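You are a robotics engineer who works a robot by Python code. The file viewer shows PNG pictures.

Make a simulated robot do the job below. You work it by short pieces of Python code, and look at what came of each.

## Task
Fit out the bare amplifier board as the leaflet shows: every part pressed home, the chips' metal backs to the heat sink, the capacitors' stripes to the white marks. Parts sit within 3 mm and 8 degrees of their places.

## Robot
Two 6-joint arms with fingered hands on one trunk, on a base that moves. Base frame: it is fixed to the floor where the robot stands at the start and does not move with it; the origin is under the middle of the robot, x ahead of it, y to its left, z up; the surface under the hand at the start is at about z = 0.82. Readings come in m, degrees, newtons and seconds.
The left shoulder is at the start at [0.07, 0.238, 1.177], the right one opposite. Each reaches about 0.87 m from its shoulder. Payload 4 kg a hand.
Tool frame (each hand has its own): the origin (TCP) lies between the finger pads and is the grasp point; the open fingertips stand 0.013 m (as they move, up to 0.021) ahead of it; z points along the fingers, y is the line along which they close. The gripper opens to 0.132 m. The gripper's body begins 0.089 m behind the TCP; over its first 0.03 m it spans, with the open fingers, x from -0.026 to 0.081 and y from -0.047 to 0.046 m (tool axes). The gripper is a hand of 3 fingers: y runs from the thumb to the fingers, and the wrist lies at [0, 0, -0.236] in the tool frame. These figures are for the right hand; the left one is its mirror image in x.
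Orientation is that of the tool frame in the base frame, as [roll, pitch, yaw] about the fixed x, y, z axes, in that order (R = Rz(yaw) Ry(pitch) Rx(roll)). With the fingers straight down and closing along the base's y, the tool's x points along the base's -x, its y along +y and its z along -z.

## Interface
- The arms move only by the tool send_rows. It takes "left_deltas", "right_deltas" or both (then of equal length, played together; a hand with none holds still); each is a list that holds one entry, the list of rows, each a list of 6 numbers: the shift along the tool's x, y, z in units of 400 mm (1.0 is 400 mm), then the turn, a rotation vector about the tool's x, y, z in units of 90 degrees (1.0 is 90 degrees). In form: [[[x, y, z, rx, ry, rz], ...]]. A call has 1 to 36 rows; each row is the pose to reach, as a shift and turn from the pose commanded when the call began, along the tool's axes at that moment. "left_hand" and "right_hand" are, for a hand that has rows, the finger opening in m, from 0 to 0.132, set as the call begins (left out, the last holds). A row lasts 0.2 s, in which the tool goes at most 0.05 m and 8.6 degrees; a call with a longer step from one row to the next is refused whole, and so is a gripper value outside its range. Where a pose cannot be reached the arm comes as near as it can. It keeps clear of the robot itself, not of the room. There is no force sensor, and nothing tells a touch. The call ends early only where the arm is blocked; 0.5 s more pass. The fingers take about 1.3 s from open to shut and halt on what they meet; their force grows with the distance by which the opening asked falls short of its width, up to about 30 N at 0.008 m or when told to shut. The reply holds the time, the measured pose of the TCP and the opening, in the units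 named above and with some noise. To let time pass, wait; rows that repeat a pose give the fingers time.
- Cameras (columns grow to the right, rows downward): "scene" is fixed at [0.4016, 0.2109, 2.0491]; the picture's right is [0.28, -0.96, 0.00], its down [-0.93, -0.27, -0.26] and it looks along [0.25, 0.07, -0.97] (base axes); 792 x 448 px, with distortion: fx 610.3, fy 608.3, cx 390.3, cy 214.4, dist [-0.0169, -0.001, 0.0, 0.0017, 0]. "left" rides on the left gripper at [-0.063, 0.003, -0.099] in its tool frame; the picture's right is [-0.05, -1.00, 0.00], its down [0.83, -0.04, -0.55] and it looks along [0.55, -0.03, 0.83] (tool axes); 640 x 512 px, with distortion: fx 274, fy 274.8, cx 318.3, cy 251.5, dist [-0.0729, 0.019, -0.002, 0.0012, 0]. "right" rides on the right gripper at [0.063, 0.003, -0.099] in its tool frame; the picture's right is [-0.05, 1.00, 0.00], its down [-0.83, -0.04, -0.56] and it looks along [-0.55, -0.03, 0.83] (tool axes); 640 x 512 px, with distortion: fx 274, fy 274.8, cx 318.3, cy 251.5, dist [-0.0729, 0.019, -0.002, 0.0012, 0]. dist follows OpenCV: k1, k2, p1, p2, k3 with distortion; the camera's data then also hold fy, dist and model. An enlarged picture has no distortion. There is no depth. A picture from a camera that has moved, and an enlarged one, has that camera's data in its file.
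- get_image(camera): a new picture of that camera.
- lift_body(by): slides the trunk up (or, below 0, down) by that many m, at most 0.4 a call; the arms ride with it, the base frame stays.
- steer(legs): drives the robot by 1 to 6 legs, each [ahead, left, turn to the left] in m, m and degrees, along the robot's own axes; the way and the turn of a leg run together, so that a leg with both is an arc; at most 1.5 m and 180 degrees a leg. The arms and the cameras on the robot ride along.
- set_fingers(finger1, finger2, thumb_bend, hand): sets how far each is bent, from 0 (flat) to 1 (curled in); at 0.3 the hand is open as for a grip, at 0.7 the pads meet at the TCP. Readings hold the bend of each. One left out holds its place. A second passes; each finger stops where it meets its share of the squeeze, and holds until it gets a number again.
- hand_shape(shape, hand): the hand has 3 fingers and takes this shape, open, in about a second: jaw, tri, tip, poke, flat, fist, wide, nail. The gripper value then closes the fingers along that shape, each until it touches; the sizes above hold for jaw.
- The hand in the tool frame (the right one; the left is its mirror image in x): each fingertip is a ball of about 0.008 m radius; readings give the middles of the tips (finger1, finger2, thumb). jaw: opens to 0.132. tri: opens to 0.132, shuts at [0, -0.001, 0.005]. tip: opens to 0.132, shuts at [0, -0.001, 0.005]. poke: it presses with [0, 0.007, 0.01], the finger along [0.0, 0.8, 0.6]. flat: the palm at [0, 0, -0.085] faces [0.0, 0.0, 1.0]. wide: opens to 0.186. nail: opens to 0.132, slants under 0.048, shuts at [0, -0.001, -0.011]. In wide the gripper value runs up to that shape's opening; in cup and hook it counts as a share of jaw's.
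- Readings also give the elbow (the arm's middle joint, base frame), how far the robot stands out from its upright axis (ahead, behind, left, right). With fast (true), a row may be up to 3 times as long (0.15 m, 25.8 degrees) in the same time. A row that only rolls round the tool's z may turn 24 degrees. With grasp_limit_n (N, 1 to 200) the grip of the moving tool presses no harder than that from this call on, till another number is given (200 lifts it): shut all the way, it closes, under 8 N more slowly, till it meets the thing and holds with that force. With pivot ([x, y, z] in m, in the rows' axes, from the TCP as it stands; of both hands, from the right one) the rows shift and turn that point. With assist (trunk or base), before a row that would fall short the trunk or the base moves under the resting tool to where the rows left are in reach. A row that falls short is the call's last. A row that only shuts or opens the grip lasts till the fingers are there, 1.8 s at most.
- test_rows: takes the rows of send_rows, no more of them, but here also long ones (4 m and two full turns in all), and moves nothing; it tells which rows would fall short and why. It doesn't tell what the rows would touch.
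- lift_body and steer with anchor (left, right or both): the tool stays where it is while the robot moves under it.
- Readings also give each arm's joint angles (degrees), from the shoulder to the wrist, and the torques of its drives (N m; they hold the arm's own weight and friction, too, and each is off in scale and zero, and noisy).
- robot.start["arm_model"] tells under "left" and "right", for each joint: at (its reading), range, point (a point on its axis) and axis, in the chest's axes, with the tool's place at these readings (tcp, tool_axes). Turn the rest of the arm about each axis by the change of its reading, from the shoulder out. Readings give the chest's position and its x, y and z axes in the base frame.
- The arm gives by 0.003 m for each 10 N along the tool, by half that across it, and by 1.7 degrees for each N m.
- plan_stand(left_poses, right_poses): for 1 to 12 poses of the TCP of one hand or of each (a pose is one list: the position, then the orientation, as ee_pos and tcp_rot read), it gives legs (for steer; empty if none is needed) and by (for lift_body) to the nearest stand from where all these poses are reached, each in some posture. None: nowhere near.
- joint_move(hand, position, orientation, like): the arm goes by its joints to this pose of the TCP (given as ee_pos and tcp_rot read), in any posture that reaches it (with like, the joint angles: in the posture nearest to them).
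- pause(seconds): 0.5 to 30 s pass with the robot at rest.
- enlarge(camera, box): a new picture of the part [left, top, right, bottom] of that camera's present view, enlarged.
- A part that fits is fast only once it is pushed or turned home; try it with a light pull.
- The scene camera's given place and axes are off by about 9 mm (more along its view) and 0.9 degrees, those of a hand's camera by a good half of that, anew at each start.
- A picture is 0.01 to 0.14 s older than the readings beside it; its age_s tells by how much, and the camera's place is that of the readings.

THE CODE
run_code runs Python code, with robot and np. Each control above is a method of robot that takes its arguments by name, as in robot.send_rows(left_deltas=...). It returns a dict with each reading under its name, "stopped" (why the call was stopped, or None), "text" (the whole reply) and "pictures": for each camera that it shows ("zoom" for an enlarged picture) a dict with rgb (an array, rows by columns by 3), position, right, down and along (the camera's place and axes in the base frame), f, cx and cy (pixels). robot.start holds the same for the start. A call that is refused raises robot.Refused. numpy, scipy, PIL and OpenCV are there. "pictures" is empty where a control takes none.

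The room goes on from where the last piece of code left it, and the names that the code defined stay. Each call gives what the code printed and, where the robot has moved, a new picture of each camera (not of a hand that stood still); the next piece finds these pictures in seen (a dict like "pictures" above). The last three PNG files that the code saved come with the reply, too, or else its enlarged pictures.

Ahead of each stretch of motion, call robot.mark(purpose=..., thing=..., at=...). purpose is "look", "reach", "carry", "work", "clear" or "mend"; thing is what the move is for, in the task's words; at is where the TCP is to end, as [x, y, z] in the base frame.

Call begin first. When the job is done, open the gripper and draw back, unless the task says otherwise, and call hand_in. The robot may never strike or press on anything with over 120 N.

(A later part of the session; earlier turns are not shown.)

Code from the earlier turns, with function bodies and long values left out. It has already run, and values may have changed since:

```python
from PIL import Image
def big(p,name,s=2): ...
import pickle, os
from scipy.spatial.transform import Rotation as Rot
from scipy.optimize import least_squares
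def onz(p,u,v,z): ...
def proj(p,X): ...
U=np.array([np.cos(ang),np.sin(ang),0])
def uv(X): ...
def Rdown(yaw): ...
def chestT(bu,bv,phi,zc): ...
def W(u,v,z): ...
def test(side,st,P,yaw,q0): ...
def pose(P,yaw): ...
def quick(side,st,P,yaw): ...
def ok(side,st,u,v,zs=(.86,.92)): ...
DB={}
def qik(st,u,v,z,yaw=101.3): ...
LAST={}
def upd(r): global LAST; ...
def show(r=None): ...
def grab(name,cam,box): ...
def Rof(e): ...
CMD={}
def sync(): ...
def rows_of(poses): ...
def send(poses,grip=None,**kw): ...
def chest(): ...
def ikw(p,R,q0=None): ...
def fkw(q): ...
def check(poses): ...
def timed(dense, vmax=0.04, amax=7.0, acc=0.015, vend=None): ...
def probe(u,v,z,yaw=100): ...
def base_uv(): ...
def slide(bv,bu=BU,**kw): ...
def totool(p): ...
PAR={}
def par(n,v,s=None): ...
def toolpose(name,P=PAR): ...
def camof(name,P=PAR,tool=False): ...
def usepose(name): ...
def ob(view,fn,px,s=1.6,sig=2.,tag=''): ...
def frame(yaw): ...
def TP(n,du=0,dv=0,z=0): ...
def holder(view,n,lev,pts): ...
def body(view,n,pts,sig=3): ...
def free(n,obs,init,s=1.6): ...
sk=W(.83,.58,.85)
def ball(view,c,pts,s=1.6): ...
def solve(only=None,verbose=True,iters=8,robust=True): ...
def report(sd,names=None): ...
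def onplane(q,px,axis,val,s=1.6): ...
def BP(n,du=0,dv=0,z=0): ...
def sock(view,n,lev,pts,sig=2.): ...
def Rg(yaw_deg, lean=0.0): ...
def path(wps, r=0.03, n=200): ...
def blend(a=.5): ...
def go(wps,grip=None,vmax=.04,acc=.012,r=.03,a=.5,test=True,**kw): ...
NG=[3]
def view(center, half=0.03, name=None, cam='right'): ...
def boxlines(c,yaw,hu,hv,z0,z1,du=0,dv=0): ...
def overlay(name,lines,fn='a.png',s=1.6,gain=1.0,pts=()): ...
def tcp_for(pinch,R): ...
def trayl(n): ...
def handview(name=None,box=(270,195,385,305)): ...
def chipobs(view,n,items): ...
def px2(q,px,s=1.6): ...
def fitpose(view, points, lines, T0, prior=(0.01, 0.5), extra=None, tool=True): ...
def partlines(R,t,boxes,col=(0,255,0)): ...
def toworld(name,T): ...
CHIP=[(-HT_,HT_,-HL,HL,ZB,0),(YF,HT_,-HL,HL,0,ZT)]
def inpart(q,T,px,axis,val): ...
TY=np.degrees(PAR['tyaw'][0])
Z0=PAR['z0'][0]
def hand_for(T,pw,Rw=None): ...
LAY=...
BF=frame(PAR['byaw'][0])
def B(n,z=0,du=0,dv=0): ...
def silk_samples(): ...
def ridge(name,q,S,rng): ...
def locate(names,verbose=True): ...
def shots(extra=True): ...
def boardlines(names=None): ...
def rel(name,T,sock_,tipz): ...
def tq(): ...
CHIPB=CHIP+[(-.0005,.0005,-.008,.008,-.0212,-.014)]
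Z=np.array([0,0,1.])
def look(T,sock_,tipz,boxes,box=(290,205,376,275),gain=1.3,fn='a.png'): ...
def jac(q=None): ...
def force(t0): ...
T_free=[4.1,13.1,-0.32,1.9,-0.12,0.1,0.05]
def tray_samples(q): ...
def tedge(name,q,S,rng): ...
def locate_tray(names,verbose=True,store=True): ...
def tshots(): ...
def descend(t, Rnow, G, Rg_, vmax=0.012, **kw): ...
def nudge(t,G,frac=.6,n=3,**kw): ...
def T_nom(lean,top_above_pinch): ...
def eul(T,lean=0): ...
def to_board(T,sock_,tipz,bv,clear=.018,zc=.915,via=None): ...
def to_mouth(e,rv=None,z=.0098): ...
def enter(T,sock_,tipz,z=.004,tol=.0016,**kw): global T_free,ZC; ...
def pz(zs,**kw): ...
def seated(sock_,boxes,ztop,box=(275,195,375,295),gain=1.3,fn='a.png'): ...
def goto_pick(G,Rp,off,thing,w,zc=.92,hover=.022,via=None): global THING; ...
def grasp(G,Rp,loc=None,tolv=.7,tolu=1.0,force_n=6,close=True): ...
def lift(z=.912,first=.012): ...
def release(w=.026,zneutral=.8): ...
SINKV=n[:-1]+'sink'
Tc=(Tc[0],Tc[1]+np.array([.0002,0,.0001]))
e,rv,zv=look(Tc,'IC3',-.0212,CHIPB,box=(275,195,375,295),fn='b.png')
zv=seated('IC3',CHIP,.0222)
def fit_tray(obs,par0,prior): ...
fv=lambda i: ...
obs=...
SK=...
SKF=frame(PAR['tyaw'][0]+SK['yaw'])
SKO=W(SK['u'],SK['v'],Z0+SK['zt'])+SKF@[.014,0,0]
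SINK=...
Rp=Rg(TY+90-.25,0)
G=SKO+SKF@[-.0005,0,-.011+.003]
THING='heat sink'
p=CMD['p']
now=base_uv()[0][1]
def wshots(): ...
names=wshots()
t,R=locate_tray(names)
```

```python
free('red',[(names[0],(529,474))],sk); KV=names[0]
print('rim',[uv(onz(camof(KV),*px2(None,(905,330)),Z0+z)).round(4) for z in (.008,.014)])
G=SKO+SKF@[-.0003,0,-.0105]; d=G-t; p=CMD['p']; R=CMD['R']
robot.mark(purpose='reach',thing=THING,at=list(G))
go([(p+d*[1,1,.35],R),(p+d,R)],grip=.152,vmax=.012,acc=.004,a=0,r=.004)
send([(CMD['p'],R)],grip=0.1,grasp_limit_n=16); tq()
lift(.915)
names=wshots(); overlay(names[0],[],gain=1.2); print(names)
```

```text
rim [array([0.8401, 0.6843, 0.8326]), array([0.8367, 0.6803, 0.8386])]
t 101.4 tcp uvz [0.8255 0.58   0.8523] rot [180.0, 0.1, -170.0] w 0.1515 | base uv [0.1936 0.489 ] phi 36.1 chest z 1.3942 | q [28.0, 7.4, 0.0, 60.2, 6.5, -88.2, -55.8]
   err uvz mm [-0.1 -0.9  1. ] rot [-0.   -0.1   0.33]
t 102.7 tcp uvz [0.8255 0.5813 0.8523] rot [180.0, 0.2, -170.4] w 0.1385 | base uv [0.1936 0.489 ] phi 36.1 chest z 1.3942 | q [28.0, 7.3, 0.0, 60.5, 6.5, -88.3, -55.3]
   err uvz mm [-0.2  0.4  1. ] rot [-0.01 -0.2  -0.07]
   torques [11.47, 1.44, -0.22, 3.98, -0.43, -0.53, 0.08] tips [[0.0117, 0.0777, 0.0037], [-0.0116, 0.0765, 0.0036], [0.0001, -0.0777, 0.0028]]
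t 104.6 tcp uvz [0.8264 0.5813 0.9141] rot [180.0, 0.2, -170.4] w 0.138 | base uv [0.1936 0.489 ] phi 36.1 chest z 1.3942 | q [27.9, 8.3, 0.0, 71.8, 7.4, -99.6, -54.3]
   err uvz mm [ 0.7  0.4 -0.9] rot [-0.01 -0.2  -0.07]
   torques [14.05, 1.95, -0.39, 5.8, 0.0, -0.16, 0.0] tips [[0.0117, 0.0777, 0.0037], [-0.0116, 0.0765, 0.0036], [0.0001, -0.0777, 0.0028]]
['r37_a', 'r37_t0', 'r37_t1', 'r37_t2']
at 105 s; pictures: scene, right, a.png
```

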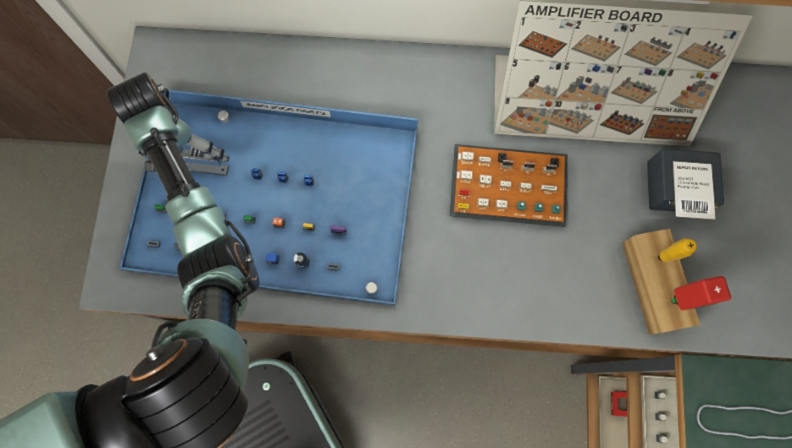

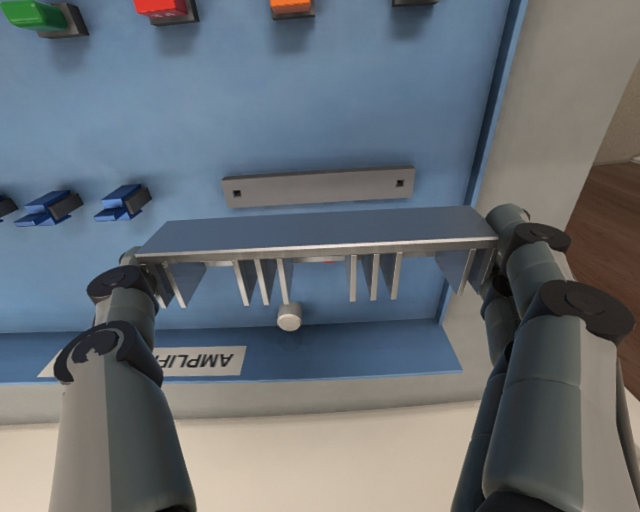

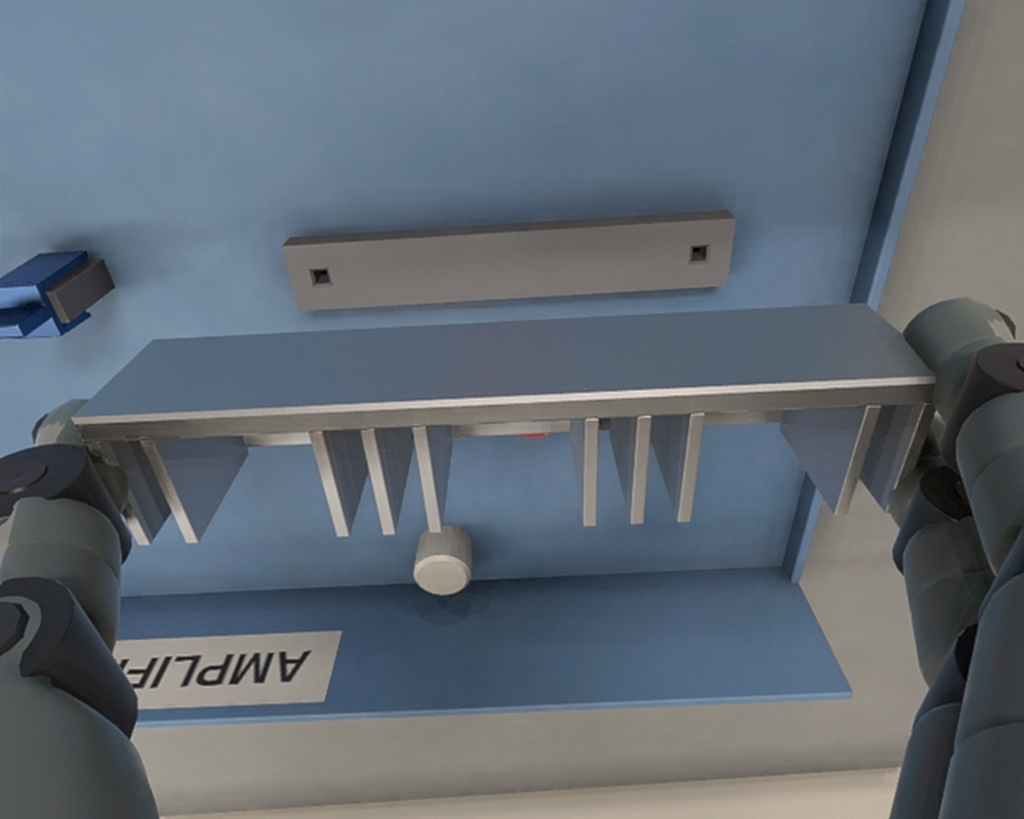

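```python
locate_tray(names); q=camof(names[0])
print('holes',[inpart(q,(SKF,SKO),px,2,-.0284).round(1) for px in [(320,276),(699,253)]])
free('w1',[(KV,(427,646)),(names[0],(442,572))],W(.94,.54,.84))
D=SK['d']-.014; Hh=SK['zt']-SK['zb']
T0=(Rg(90,0).T,np.array([0,0,-.0095]))
Ts=fitpose(names[0],[((-.014,-.07,-Hh),(153,340)),((-.014,.07,-Hh),(868,303)),((-.014,-.07,0),(72,420)),((-.014,.07,0),(939,380))]+[((D,s_*SK[k],0),px) for s_,k,px in [(-1,'f5',(144,544)),(-1,'f4',(193,542)),(-1,'f3',(343,535)),(-1,'f2',(389,533)),(-1,'f1',(435,531)),(1,'f1',(590,525)),(1,'f2',(637,522)),(1,'f3',(684,520)),(1,'f4',(842,513))]],[],T0,prior=(.002,.03))
print(np.degrees(Rot.from_matrix(Rg(90,0)@Ts[0]).as_rotvec()))
LAY['HS']=(54,-35)
ph,Rh=hand_for(Ts,B('HS',.0365+.032,du=.001)); print(uv(ph)); robot.mark(purpose='carry',thing=THING,at=list(ph))
slide(.13)
go([(ph*[1,1,0]+Z*.925-U*.01,Rh),(ph,Rh)],acc=.007,r=.02,a=0)
names=wshots(); locate(names); e,rv=rel(names[0],Ts,'HS',-.036)
overlay(names[0],boardlines()+partlines(*toworld(names[0],Ts),SINK),gain=1.1)
```

```text
tray: n 40 rms mm 0.15 d [0.4 1.4 0. ] [ 0.04 -0.   -0.28] sd [0.2  0.31 0.46] tcp [826.8 582.8 914.1]
holes [array([ -0.7, -55. , -28.4]), array([ -0.6,  54.1, -28.4])]
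res [-0.2 -0.  -2.6  0.6 -0.3 -0.5  4.4 -1.5  0.8  0.   0.6 -0.   0.4  0.2  0.4  0.2  0.5  0.2 -0.6 -0.1 -0.8  0.4 -0.8  0.3 -2.5  0.5 -0.7 -0.5  0.4
  0.1 -0.2  0.2]
t mm [-1.4 -1.  -8.7] sd [0.2 0.2 0.2] rot sd [0.3 0.5 0.2]
[-0.1703 -0.3803 -0.26  ]
[ 0.9059 -0.1092  0.8965]
t 107.5 tcp uvz [0.8408 0.2192 0.9158] rot [179.9, 0.3, -171.1] w 0.138 | base uv [0.2091 0.1329] phi 35.9 chest z 1.3937 | q [27.9, 8.3, 0.0, 71.9, 7.4, -99.7, -54.3]
t 111.7 tcp uvz [ 0.9054 -0.1078  0.8965] rot [180.0, -0.5, -168.5] w 0.1315 | base uv [0.2091 0.133 ] phi 35.9 chest z 1.3941 | q [10.9, 48.9, 0.0, 63.1, 48.4, -83.2, -74.3]
   err uvz mm [-0.4  1.4 -0. ] rot [-0.17  0.12 -0.13]
   located: n 259 rms mm 0.14 d [0.1 0.5 0.2] [-0.22 -0.37 -0.16] sd [0.1  0.08 0.13] tcp [ 905.6 -107.3  896.7]
   tip rel socket mm [ 0.8  1.7 32.7] rot [-0.4 -0.3 -0.3]
at 112 s; pictures: scene, right, left, a.png
```

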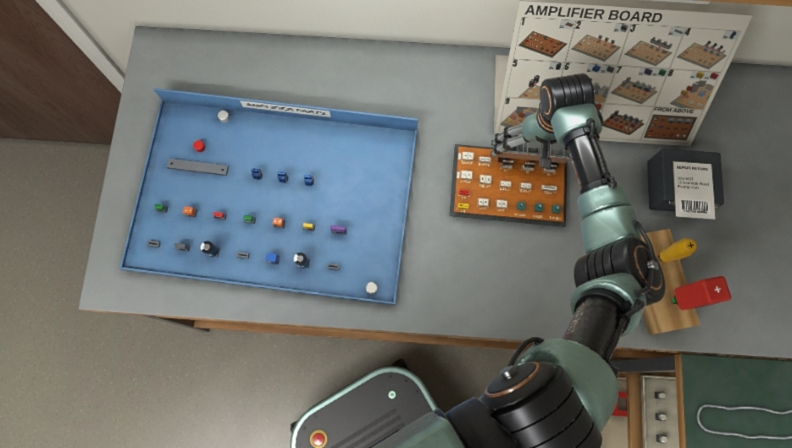

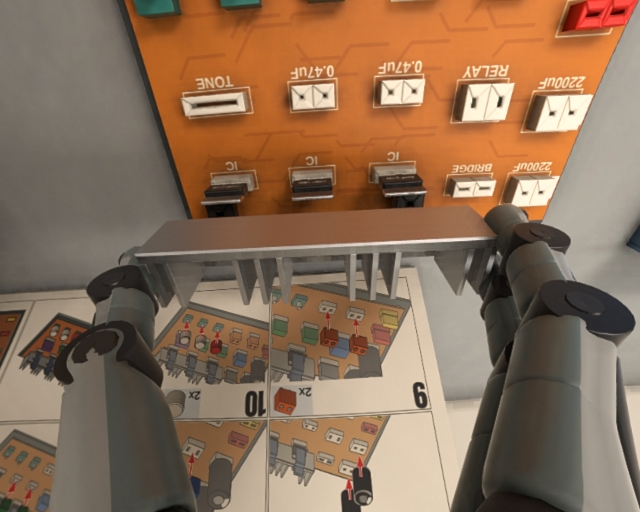

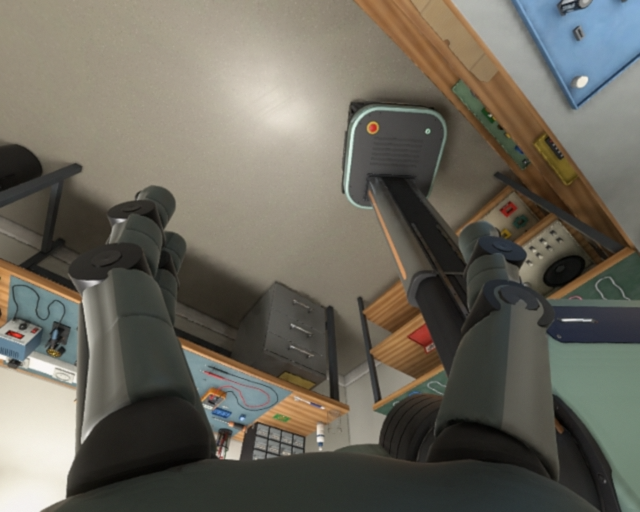

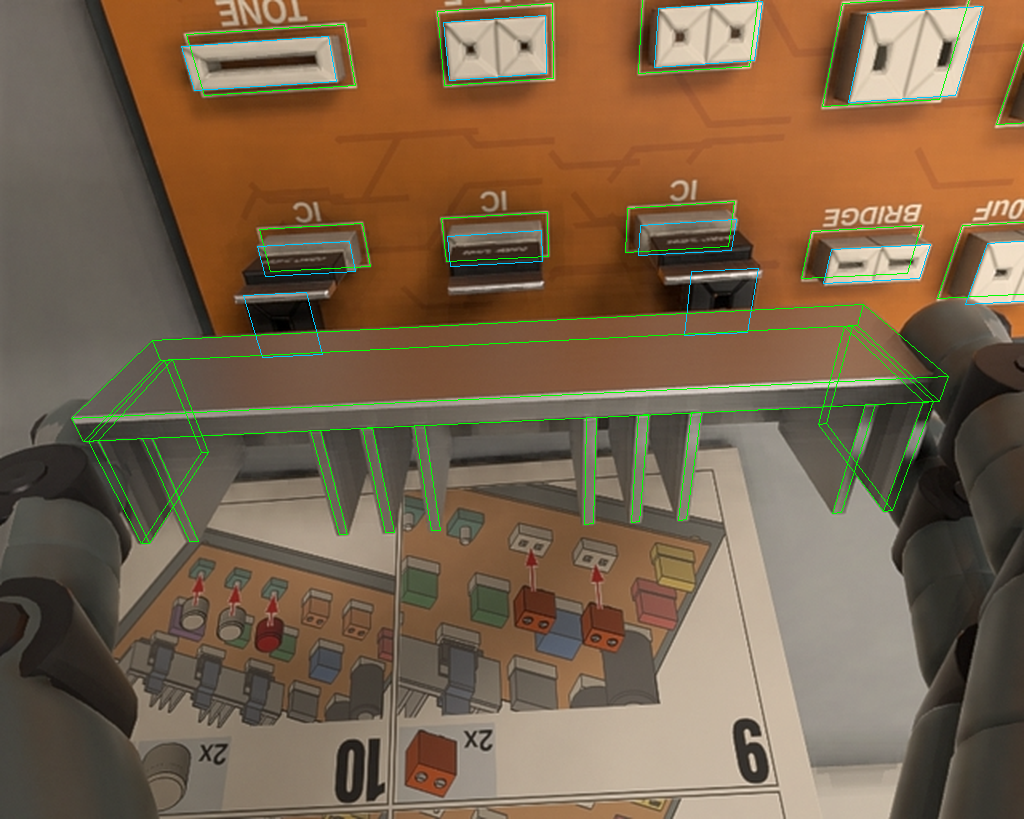

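```python
BU=.192
Ts=fitpose('r37_a',[((-.014,-.07,-Hh),(153,340)),((-.014,.07,-Hh),(868,303)),((-.014,-.07,0),(72,420))]+[((D,s_*SK[k],0),px) for s_,k,px in [(-1,'f5',(144,544)),(-1,'f4',(193,542)),(-1,'f3',(343,535)),(-1,'f2',(389,533)),(-1,'f1',(435,531)),(1,'f1',(590,525)),(1,'f2',(637,522)),(1,'f3',(684,520)),(1,'f4',(842,513))]],[((-.014,-.07,0),(-.014,.07,0),(930,377))],T0,prior=(.002,.03))
Tp=(Ts[0],Ts[1]+Ts[0]@[-.0003,0,0])
e,rv=rel(names[0],Tp,'HS',-.036); tq()
def to_mouth(e,rv=None,z=.0098,du=0,tip=None):
    d=BF@np.array([du-e[0],-e[1],0]); dz=Z*(z-e[2]); p=CMD['p']; R=CMD['R']
    if rv is not None:
        dR=Rot.from_rotvec(-BF@rv).as_matrix(); R=dR@R
        if tip is not None: d=d+(np.eye(3)-dR)@np.array([0,0,-tip])
    go([(p+d+dz*.5,R),(p+d+dz,R)],vmax=.008,acc=.003,a=0,r=.004,test=False)
to_mouth(e,rv,z=.0102,du=.0004,tip=.027)
names=wshots(); locate(names); e,rv=rel(names[0],Tp,'HS',-.036); tq()
overlay(names[0],boardlines()+partlines(*toworld(names[0],Ts),SINK),gain=1.1)
```

```text
res [-0.1 -0.2 -0.3 -0.6 -0.9 -0.7  0.8 -0.   0.4 -0.1  0.1  0.2  0.3  0.2  0.4  0.2 -0.2 -0.  -0.1  0.4  0.2  0.4 -0.4  0.5  0.4 -0.4 -0.5  0.1 -0.2
 -0.2 -0.1]
t mm [-0.9 -1.  -9.3] sd [0.2 0.2 0.2] rot sd [0.3 0.5 0.2]
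   tip rel socket mm [-0.   2.  33.3] rot [ 0.1 -0.3  0.1]
   torques [8.54, 12.4, -0.28, 3.74, -0.15, -0.18, 0.02] tips [[0.0118, 0.0764, 0.0031], [-0.0116, 0.0765, 0.0036], [0.0001, -0.0777, 0.0028]]
t 113.4 tcp uvz [ 0.9046 -0.1082  0.8726] rot [180.0, -1.2, -168.6] w 0.1315 | base uv [0.2091 0.133 ] phi 35.9 chest z 1.3941 | q [13.1, 46.1, 0.0, 57.5, 45.7, -81.1, -77.3]
   err uvz mm [-1.8  3.1 -0.8] rot [-0.11  0.52 -0.14]
   located: n 222 rms mm 0.13 d [ 0.5 -0.6  0.7] [-0.33 -0.84 -0.11] sd [0.1  0.05 0.14] tcp [ 905.2 -108.7  873.3]
   tip rel socket mm [-0.5  0.5  9.9] rot [-0.  -0.1  0. ]
   torques [8.13, 11.59, -0.32, 4.23, 0.0, -0.05, 0.08] tips [[0.0118, 0.0764, 0.0031], [-0.0116, 0.0765, 0.0036], [0.0001, -0.0777, 0.0028]]
at 113 s; pictures: scene, right, a.png
```

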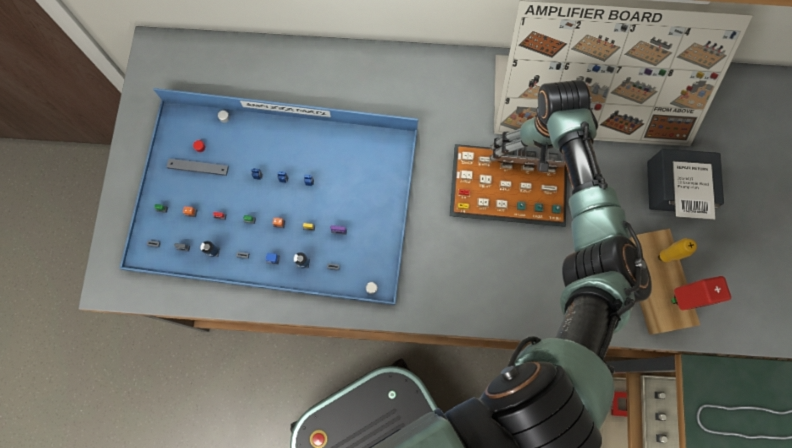

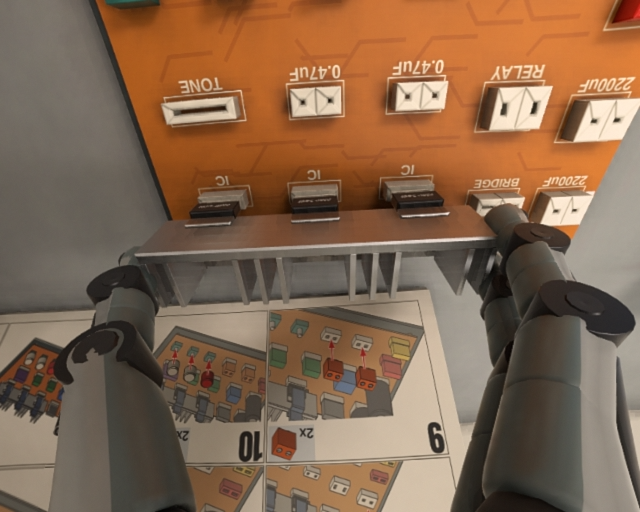

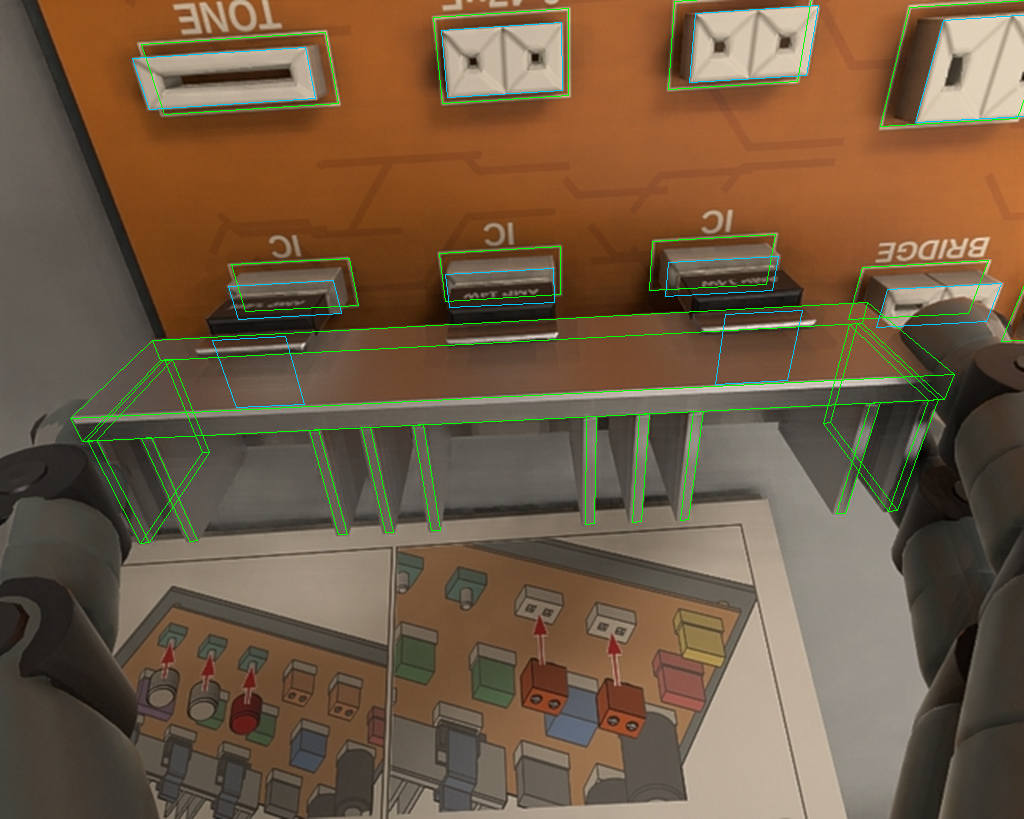

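```python
def enter(T,sock_,tipz,z=.004,sh=shots,**kw):
    global T_free,ZC
    names=sh(); locate(names); e,rv=rel(names[0],T,sock_,tipz); T_free=list(LAST['right_joint torques'])
    d=BF@np.array([-e[0],-e[1],0])*.85; p=CMD['p']; R=CMD['R']; ZC=p[2]-e[2]
    rows=[(p+d*.5,R),(p+d,R)] if np.linalg.norm(d)>.0005 else []
    n=int(np.ceil((e[2]-z)/.002)); rows+=[(p+d+Z*(z-e[2])*(k+1)/n,R) for k in range(n)]
    robot.mark(purpose='work',thing=THING,at=list(rows[-1][0])); send(rows,**kw); force(T_free)
enter(Tp,'HS',-.036,z=.003,sh=wshots); tq()
names=wshots(); locate(names); e,rv=rel(names[0],Tp,'HS',-.036)
overlay(names[0],boardlines()+partlines(*toworld(names[0],Ts),SINK),gain=1.1)
```

```text
located: n 220 rms mm 0.13 d [ 0.5 -0.6  0.7] [-0.33 -0.84 -0.11] sd [0.11 0.05 0.15] tcp [ 905.2 -108.7  873.3]
   tip rel socket mm [-0.5  0.5  9.9] rot [-0.  -0.1  0. ]
t 114.9 tcp uvz [ 0.9046 -0.1093  0.8668] rot [-180.0, -1.0, -168.5] w 0.1315 | base uv [0.2091 0.133 ] phi 35.9 chest z 1.3952 | q [13.9, 45.4, 0.0, 55.7, 45.0, -80.2, -78.4]
   err uvz mm [-2.2  2.4  0.3] rot [-0.11  0.32 -0.04]
   hand pushes with uvz N [ 2.3 -1.5 -2.6]
   torques [8.67, 11.81, -0.33, 3.18, -0.5, 0.36, 0.09] tips [[0.0118, 0.0764, 0.0031], [-0.0116, 0.0765, 0.0036], [0.0001, -0.0777, 0.0028]]
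   located: n 207 rms mm 0.13 d [0.3 0.  0.7] [-0.26 -0.76 -0.11] sd [0.09 0.05 0.14] tcp [ 904.9 -109.2  867.5]
   tip rel socket mm [-0.7  0.1  4.1] rot [ 0.  -0.2  0.1]
at 115 s; pictures: scene, right, a.png
```

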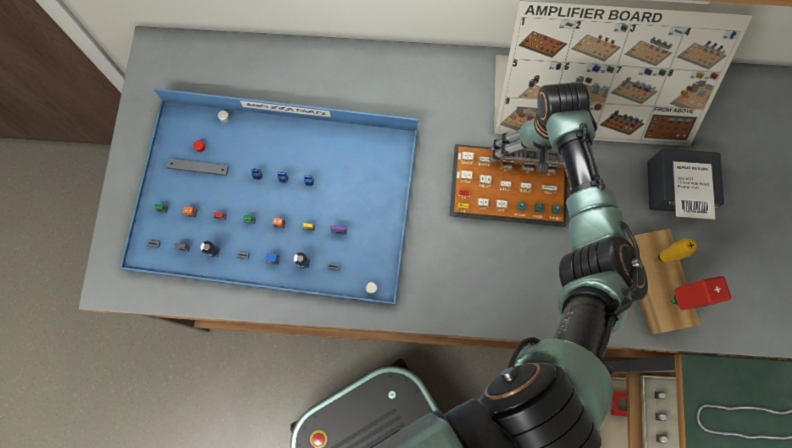

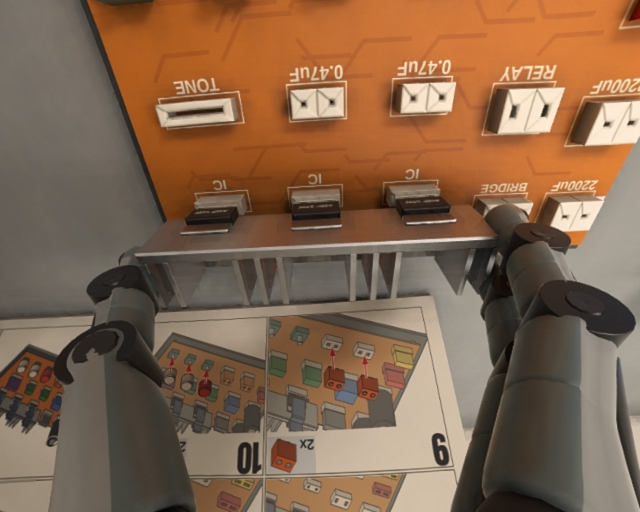

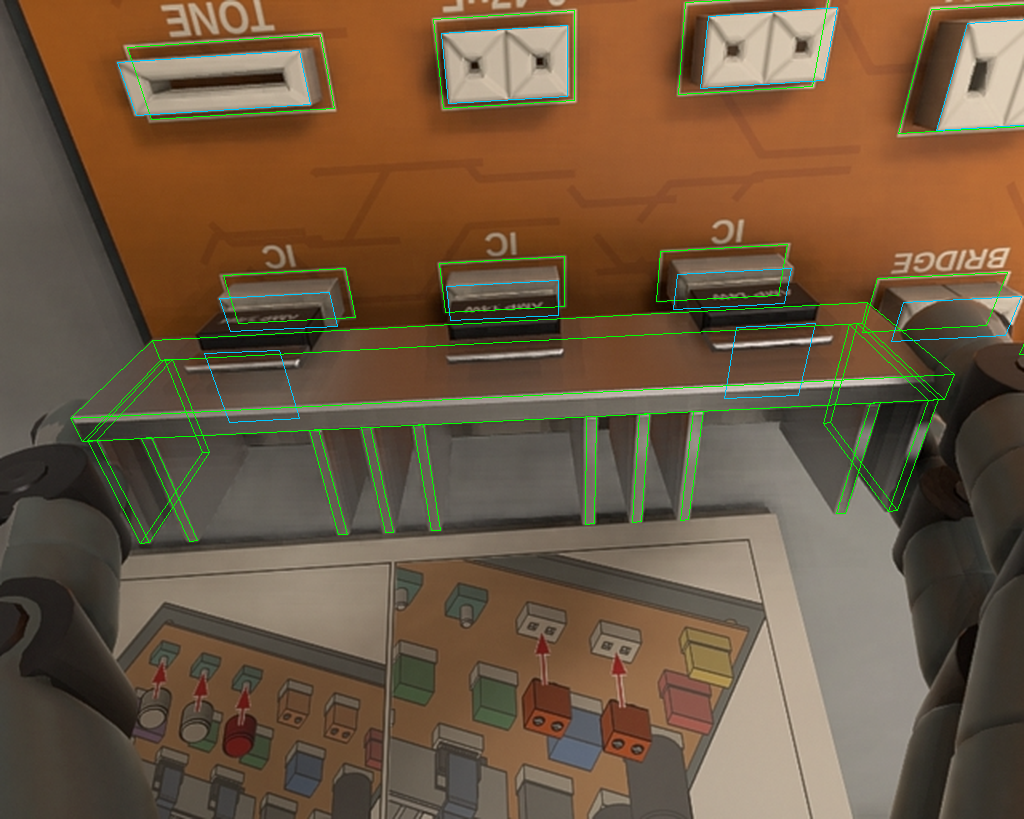

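```python
print(LAST['right_shape'])
pz([1,-1,-3,-5,-6.5,-6.5],grasp_limit_n=26); tq()
names=wshots(); locate(names); e,rv=rel(names[0],Tp,'HS',-.036)
overlay(names[0],partlines(BF,B('HS',.0365),SINK),gain=1.1)
```

```text
wide
t 116.2 tcp uvz [ 0.905  -0.1104  0.864 ] rot [-180.0, -0.7, -168.4] w 0.1278 | base uv [0.2091 0.133 ] phi 35.9 chest z 1.3944 | q [14.2, 45.1, 0.0, 54.9, 44.6, -79.6, -78.8]
   err uvz mm [-1.8  1.3  7. ] rot [-0.11  0.02  0.06]
   hand pushes with uvz N [  2.4  -0.9 -12.7]
   torques [4.9, 8.12, -0.37, 1.36, -0.33, 0.47, 0.04] tips [[0.0118, 0.0764, 0.0031], [-0.0124, 0.0752, 0.0035], [-0.0003, -0.0767, 0.0022]]
   located: n 185 rms mm 0.13 d [-0.3  1.3  1.2] [-0.28 -0.68 -0.22] sd [0.09 0.04 0.14] tcp [ 904.7 -109.1  865.2]
   tip rel socket mm [-0.9  0.2  1.8] rot [ 0.  -0.4  0.1]
at 116 s; pictures: scene, right, a.png
```

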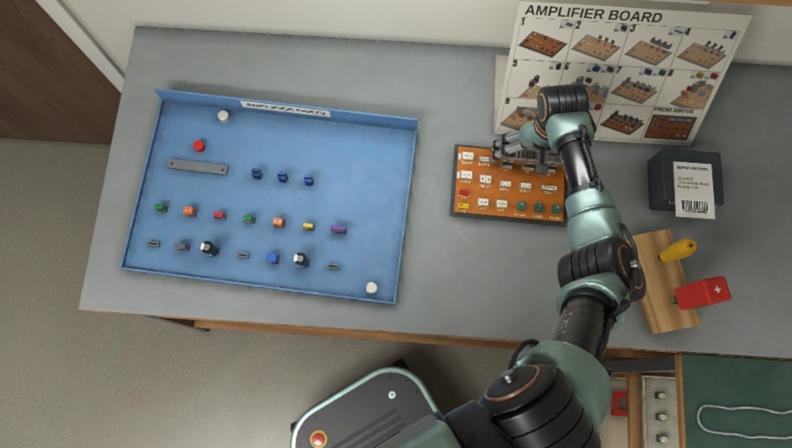

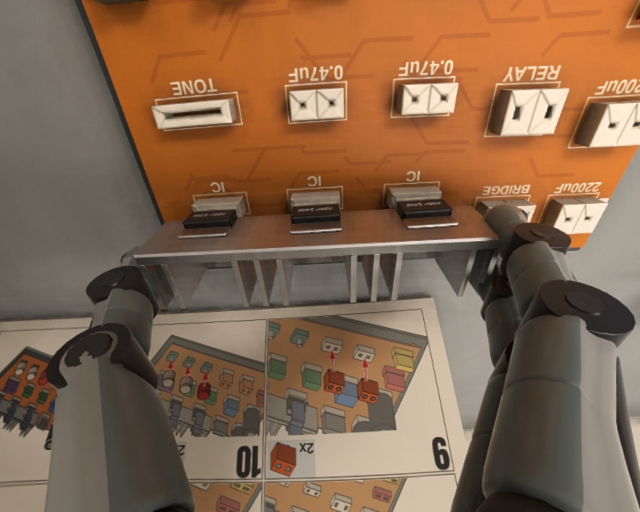

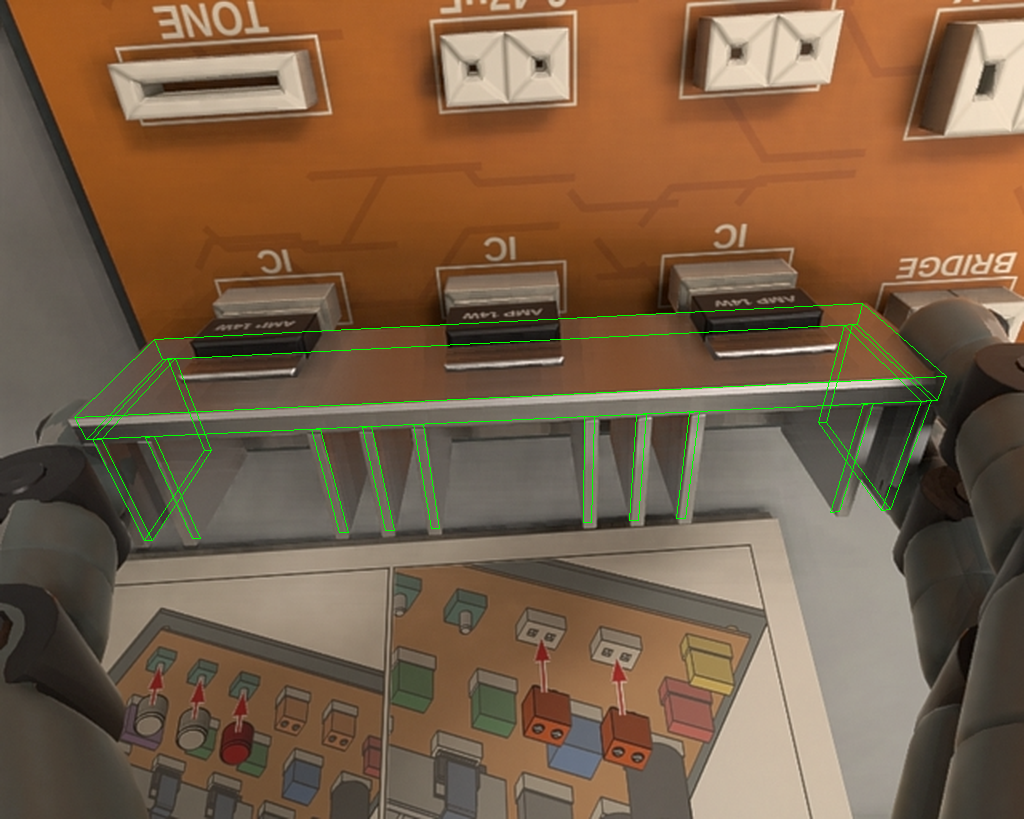

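```python
pz([-8.5,-10.5,-12,-12]); tq()
names=wshots(); locate(names); e,rv=rel(names[0],Tp,'HS',-.036)
overlay(names[0],partlines(BF,B('HS',.0372),SINK),gain=1.1)
```

```text
t 117.1 tcp uvz [ 0.9045 -0.1085  0.8643] rot [-180.0, -0.5, -168.5] w 0.1278 | base uv [0.2091 0.133 ] phi 35.9 chest z 1.3934 | q [15.0, 44.7, 0.0, 53.5, 44.1, -79.0, -79.5]
   err uvz mm [-2.4  3.1 12.8] rot [-0.11 -0.18 -0.04]
   hand pushes with uvz N [  5.5  -1.  -22.8]
   torques [2.42, 5.3, -0.43, -0.11, -0.49, 1.19, 0.05] tips [[0.0118, 0.0764, 0.0031], [-0.0124, 0.0752, 0.0035], [-0.0003, -0.0767, 0.0022]]
   located: n 184 rms mm 0.13 d [ 0.4 -0.6  0.2] [-0.31 -0.86 -0.09] sd [0.09 0.04 0.14] tcp [ 904.9 -109.1  864.5]
   tip rel socket mm [-0.5  0.2  1.2] rot [-0.  -0.8  0.2]
at 117 s; pictures: scene, left, a.png
```

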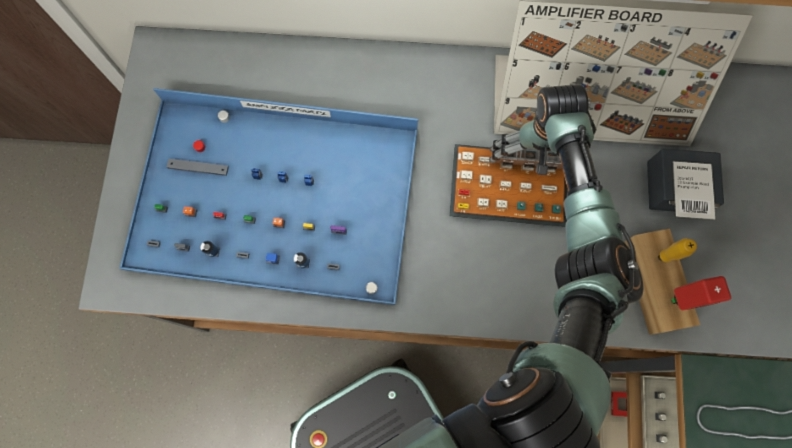

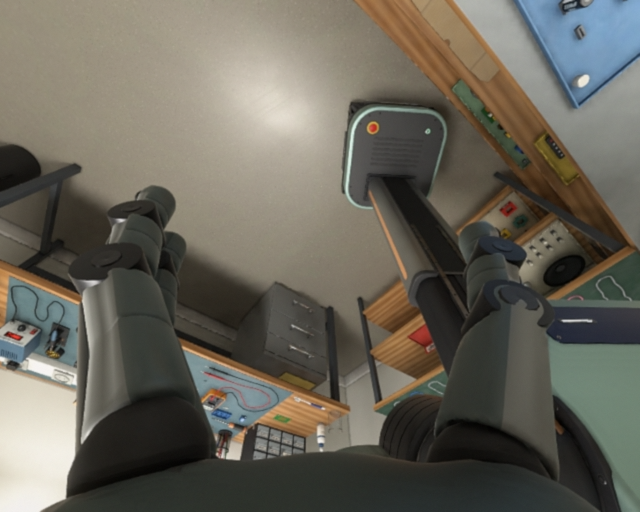

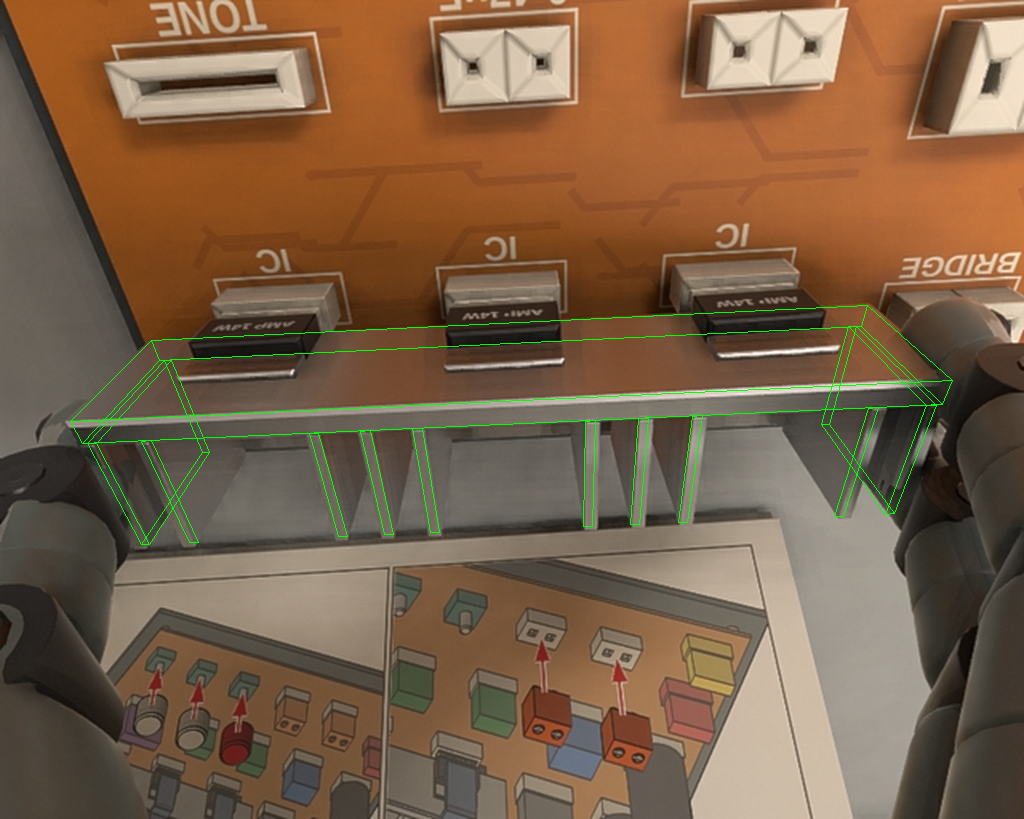

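```python
pz([-8,-3,1.5,4.5,5.5,5.5]); tq()
names=wshots(); locate(names); e,rv=rel(names[0],Tp,'HS',-.036)
overlay(names[0],partlines(BF,B('HS',.0375),SINK),gain=1.1)
```

```text
t 118.4 tcp uvz [ 0.905  -0.1096  0.8652] rot [179.9, -1.0, -168.5] w 0.1315 | base uv [0.2092 0.133 ] phi 35.9 chest z 1.3927 | q [13.3, 45.6, 0.0, 56.5, 45.4, -80.2, -77.9]
   err uvz mm [-1.9  2.  -3.8] rot [-0.01  0.32 -0.05]
   hand pushes with uvz N [ 2.5 -0.4  5.2]
   torques [10.96, 14.53, -0.37, 5.47, -0.12, 0.51, 0.09] tips [[0.0115, 0.0753, 0.0037], [-0.0124, 0.0752, 0.0035], [-0.0003, -0.0767, 0.0022]]
   located: n 203 rms mm 0.13 d [-0.3  0.6  1.3] [-0.29 -0.63 -0.11] sd [0.09 0.04 0.14] tcp [ 904.6 -109.1  866.5]
   tip rel socket mm [-1.1  0.3  3.1] rot [ 0.1 -0.1  0.1]
at 118 s; pictures: scene, right, left, a.png
```

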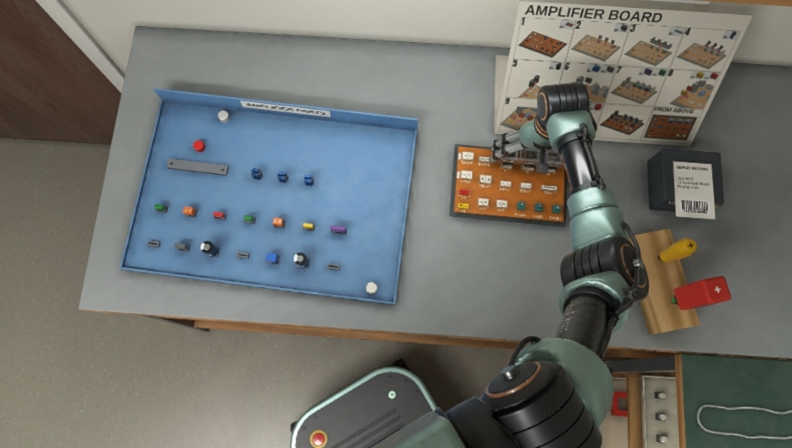

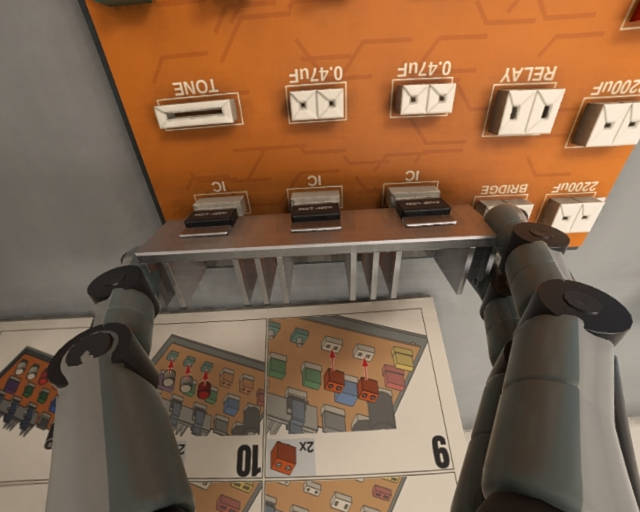

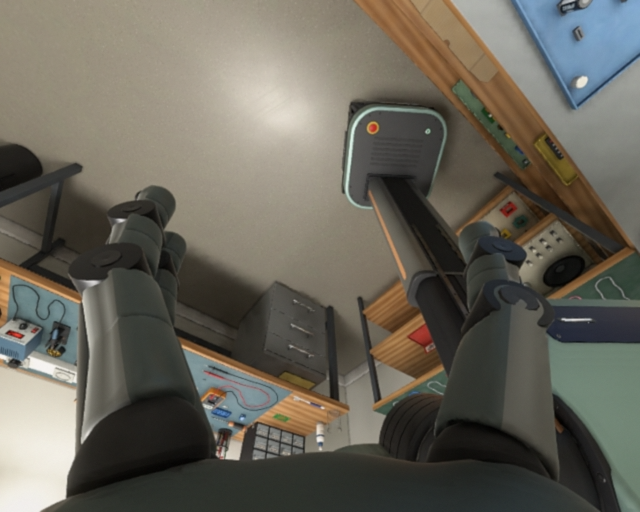

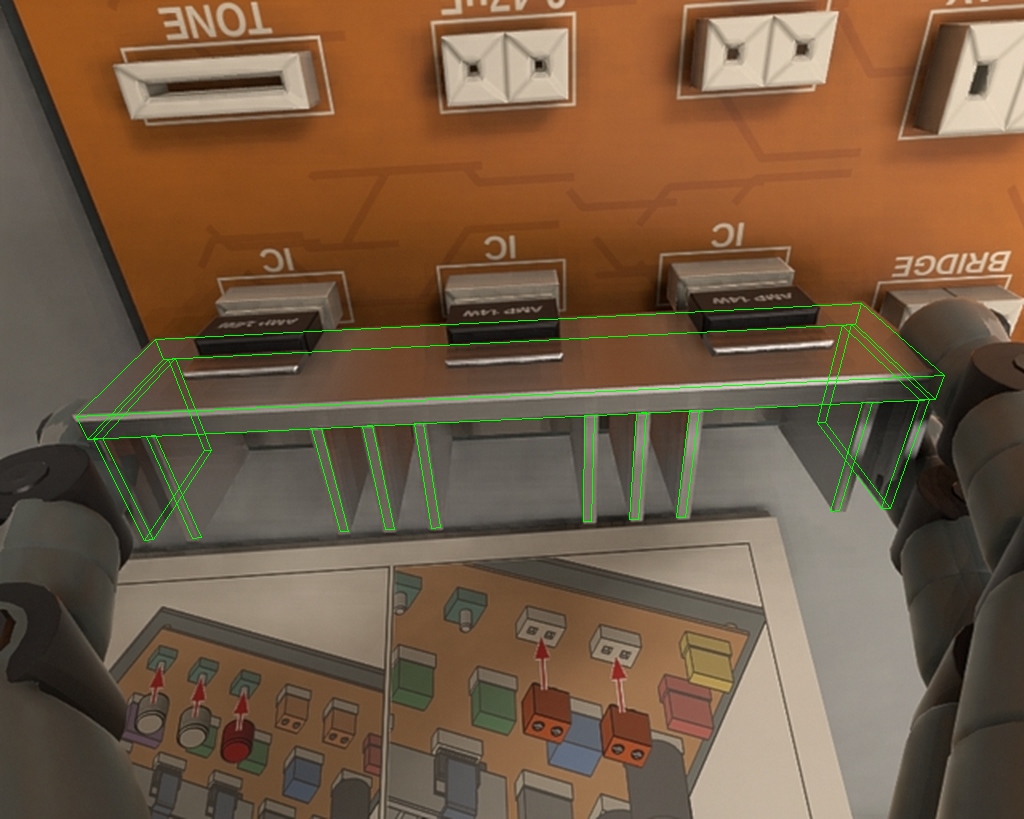

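```python
def cp(i,uf,sv,zk): return lambda P:(P['u%d'%i]+(uf[0]*P[uf[1]]),P['v%d'%i]+sv*P['w'],P[zk])
tm,tp,fr,bk,fl,bl=(-1,'t'),(1,'t'),(1,'uf'),(1,'ub'),(1,'ufl'),(1,'ubl')
obs=[]
def addc(v,i,items):
    for uf,sv,zk,px in items: obs.append((v,cp(i,uf,sv,zk),px))
addc('r1_clips',3,[(tm,-1,'zt',(84,209)),(tp,-1,'zt',(78,229)),(tm,1,'zt',(178,263)),(tp,1,'zt',(171,283)),(fr,-1,'zp',(135,161)),(fr,1,'zp',(232,214)),(bk,1,'zp',(199,302)),(fl,-1,'zf',(214,133)),(fl,1,'zf',(302,187)),(bl,1,'zb',(243,289))])
addc('r1_clips',2,[(tm,-1,'zt',(454,430)),(tp,-1,'zt',(447,448)),(tm,1,'zt',(539,481)),(tp,1,'zt',(531,498)),(fr,-1,'zp',(498,379)),(fr,1,'zp',(583,428)),(bk,1,'zp',(548,509)),(fl,-1,'zf',(555,342)),(fl,1,'zf',(635,392))])
addc('r1_clips',1,[(tm,-1,'zt',(793,630)),(tp,-1,'zt',(784,646)),(tm,1,'zt',(868,675)),(tp,1,'zt',(860,691)),(fr,-1,'zp',(827,579)),(fr,1,'zp',(902,623)),(bk,1,'zp',(865,697)),(fl,-1,'zf',(866,534)),(fl,1,'zf',(940,579))])
addc('r0_tray2',3,[(tm,-1,'zt',(909,728)),(tp,-1,'zt',(900,747)),(tm,1,'zt',(990,713)),(tp,1,'zt',(983,730)),(fr,-1,'zp',(850,673)),(fr,1,'zp',(938,659)),(bk,-1,'zp',(822,753)),(fl,-1,'zf',(727,627)),(fl,1,'zf',(810,612)),(bl,-1,'zb',(743,730))])
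addc('s_tray2',1,[(tp,1,'zt',(1018,420)),(tp,-1,'zt',(1079,426)),(tm,1,'zt',(1016,433)),(tm,-1,'zt',(1076,439)),(fr,1,'zp',(1023,477)),(fr,-1,'zp',(1084,483)),(fl,1,'zf',(1044,515)),(fl,-1,'zf',(1105,521)),(bk,1,'zp',(1034,414))])
CL=fit_tray(obs,dict(u=.8187,v=.3975,u1=0,v1=.055,u2=0,v2=0,u3=0,v3=-.055,t=.0015,w=.007,zt=.039,zp=.027,uf=-.008,ub=.006,ufl=-.008,ubl=.006,zf=.005,zb=.015),np.array([1e-6,1e-6]+[.03]*16))
big(DB['r0_tray2'],'x.png',1); im=Image.fromarray(DB['r0_tray2']['rgb'][360:490,410:640]).resize((1150,650),Image.LANCZOS); im.save('a.png')
a=DB['r37_a']['rgb'][140:230,0:100]; Image.fromarray((255*(a/255.)**.7).astype(np.uint8)).resize((700,630),Image.LANCZOS).save('b.png'); os.remove('x.png')
```

```text
rms 0.56 1.8 {'u': (818.7, 0.0), 'v': (397.5, 0.0), 'u1': (-0.1, 0.1), 'v1': (54.9, 0.1), 'u2': (-0.3, 0.1), 'v2': (0.1, 0.1), 'u3': (-0.7, 0.1), 'v3': (-55.0, 0.1), 't': (1.6, 0.1), 'w': (6.7, 0.0), 'zt': (38.8, 0.1), 'zp': (26.8, 0.2), 'uf': (-7.4, 0.2), 'ub': (7.4, 0.2), 'ufl': (-8.0, 0.2), 'ubl': (8.4, 0.3), 'zf': (3.2, 0.2), 'zb': (12.7, 0.3)}
at 118 s; pictures: a.png, b.png
```

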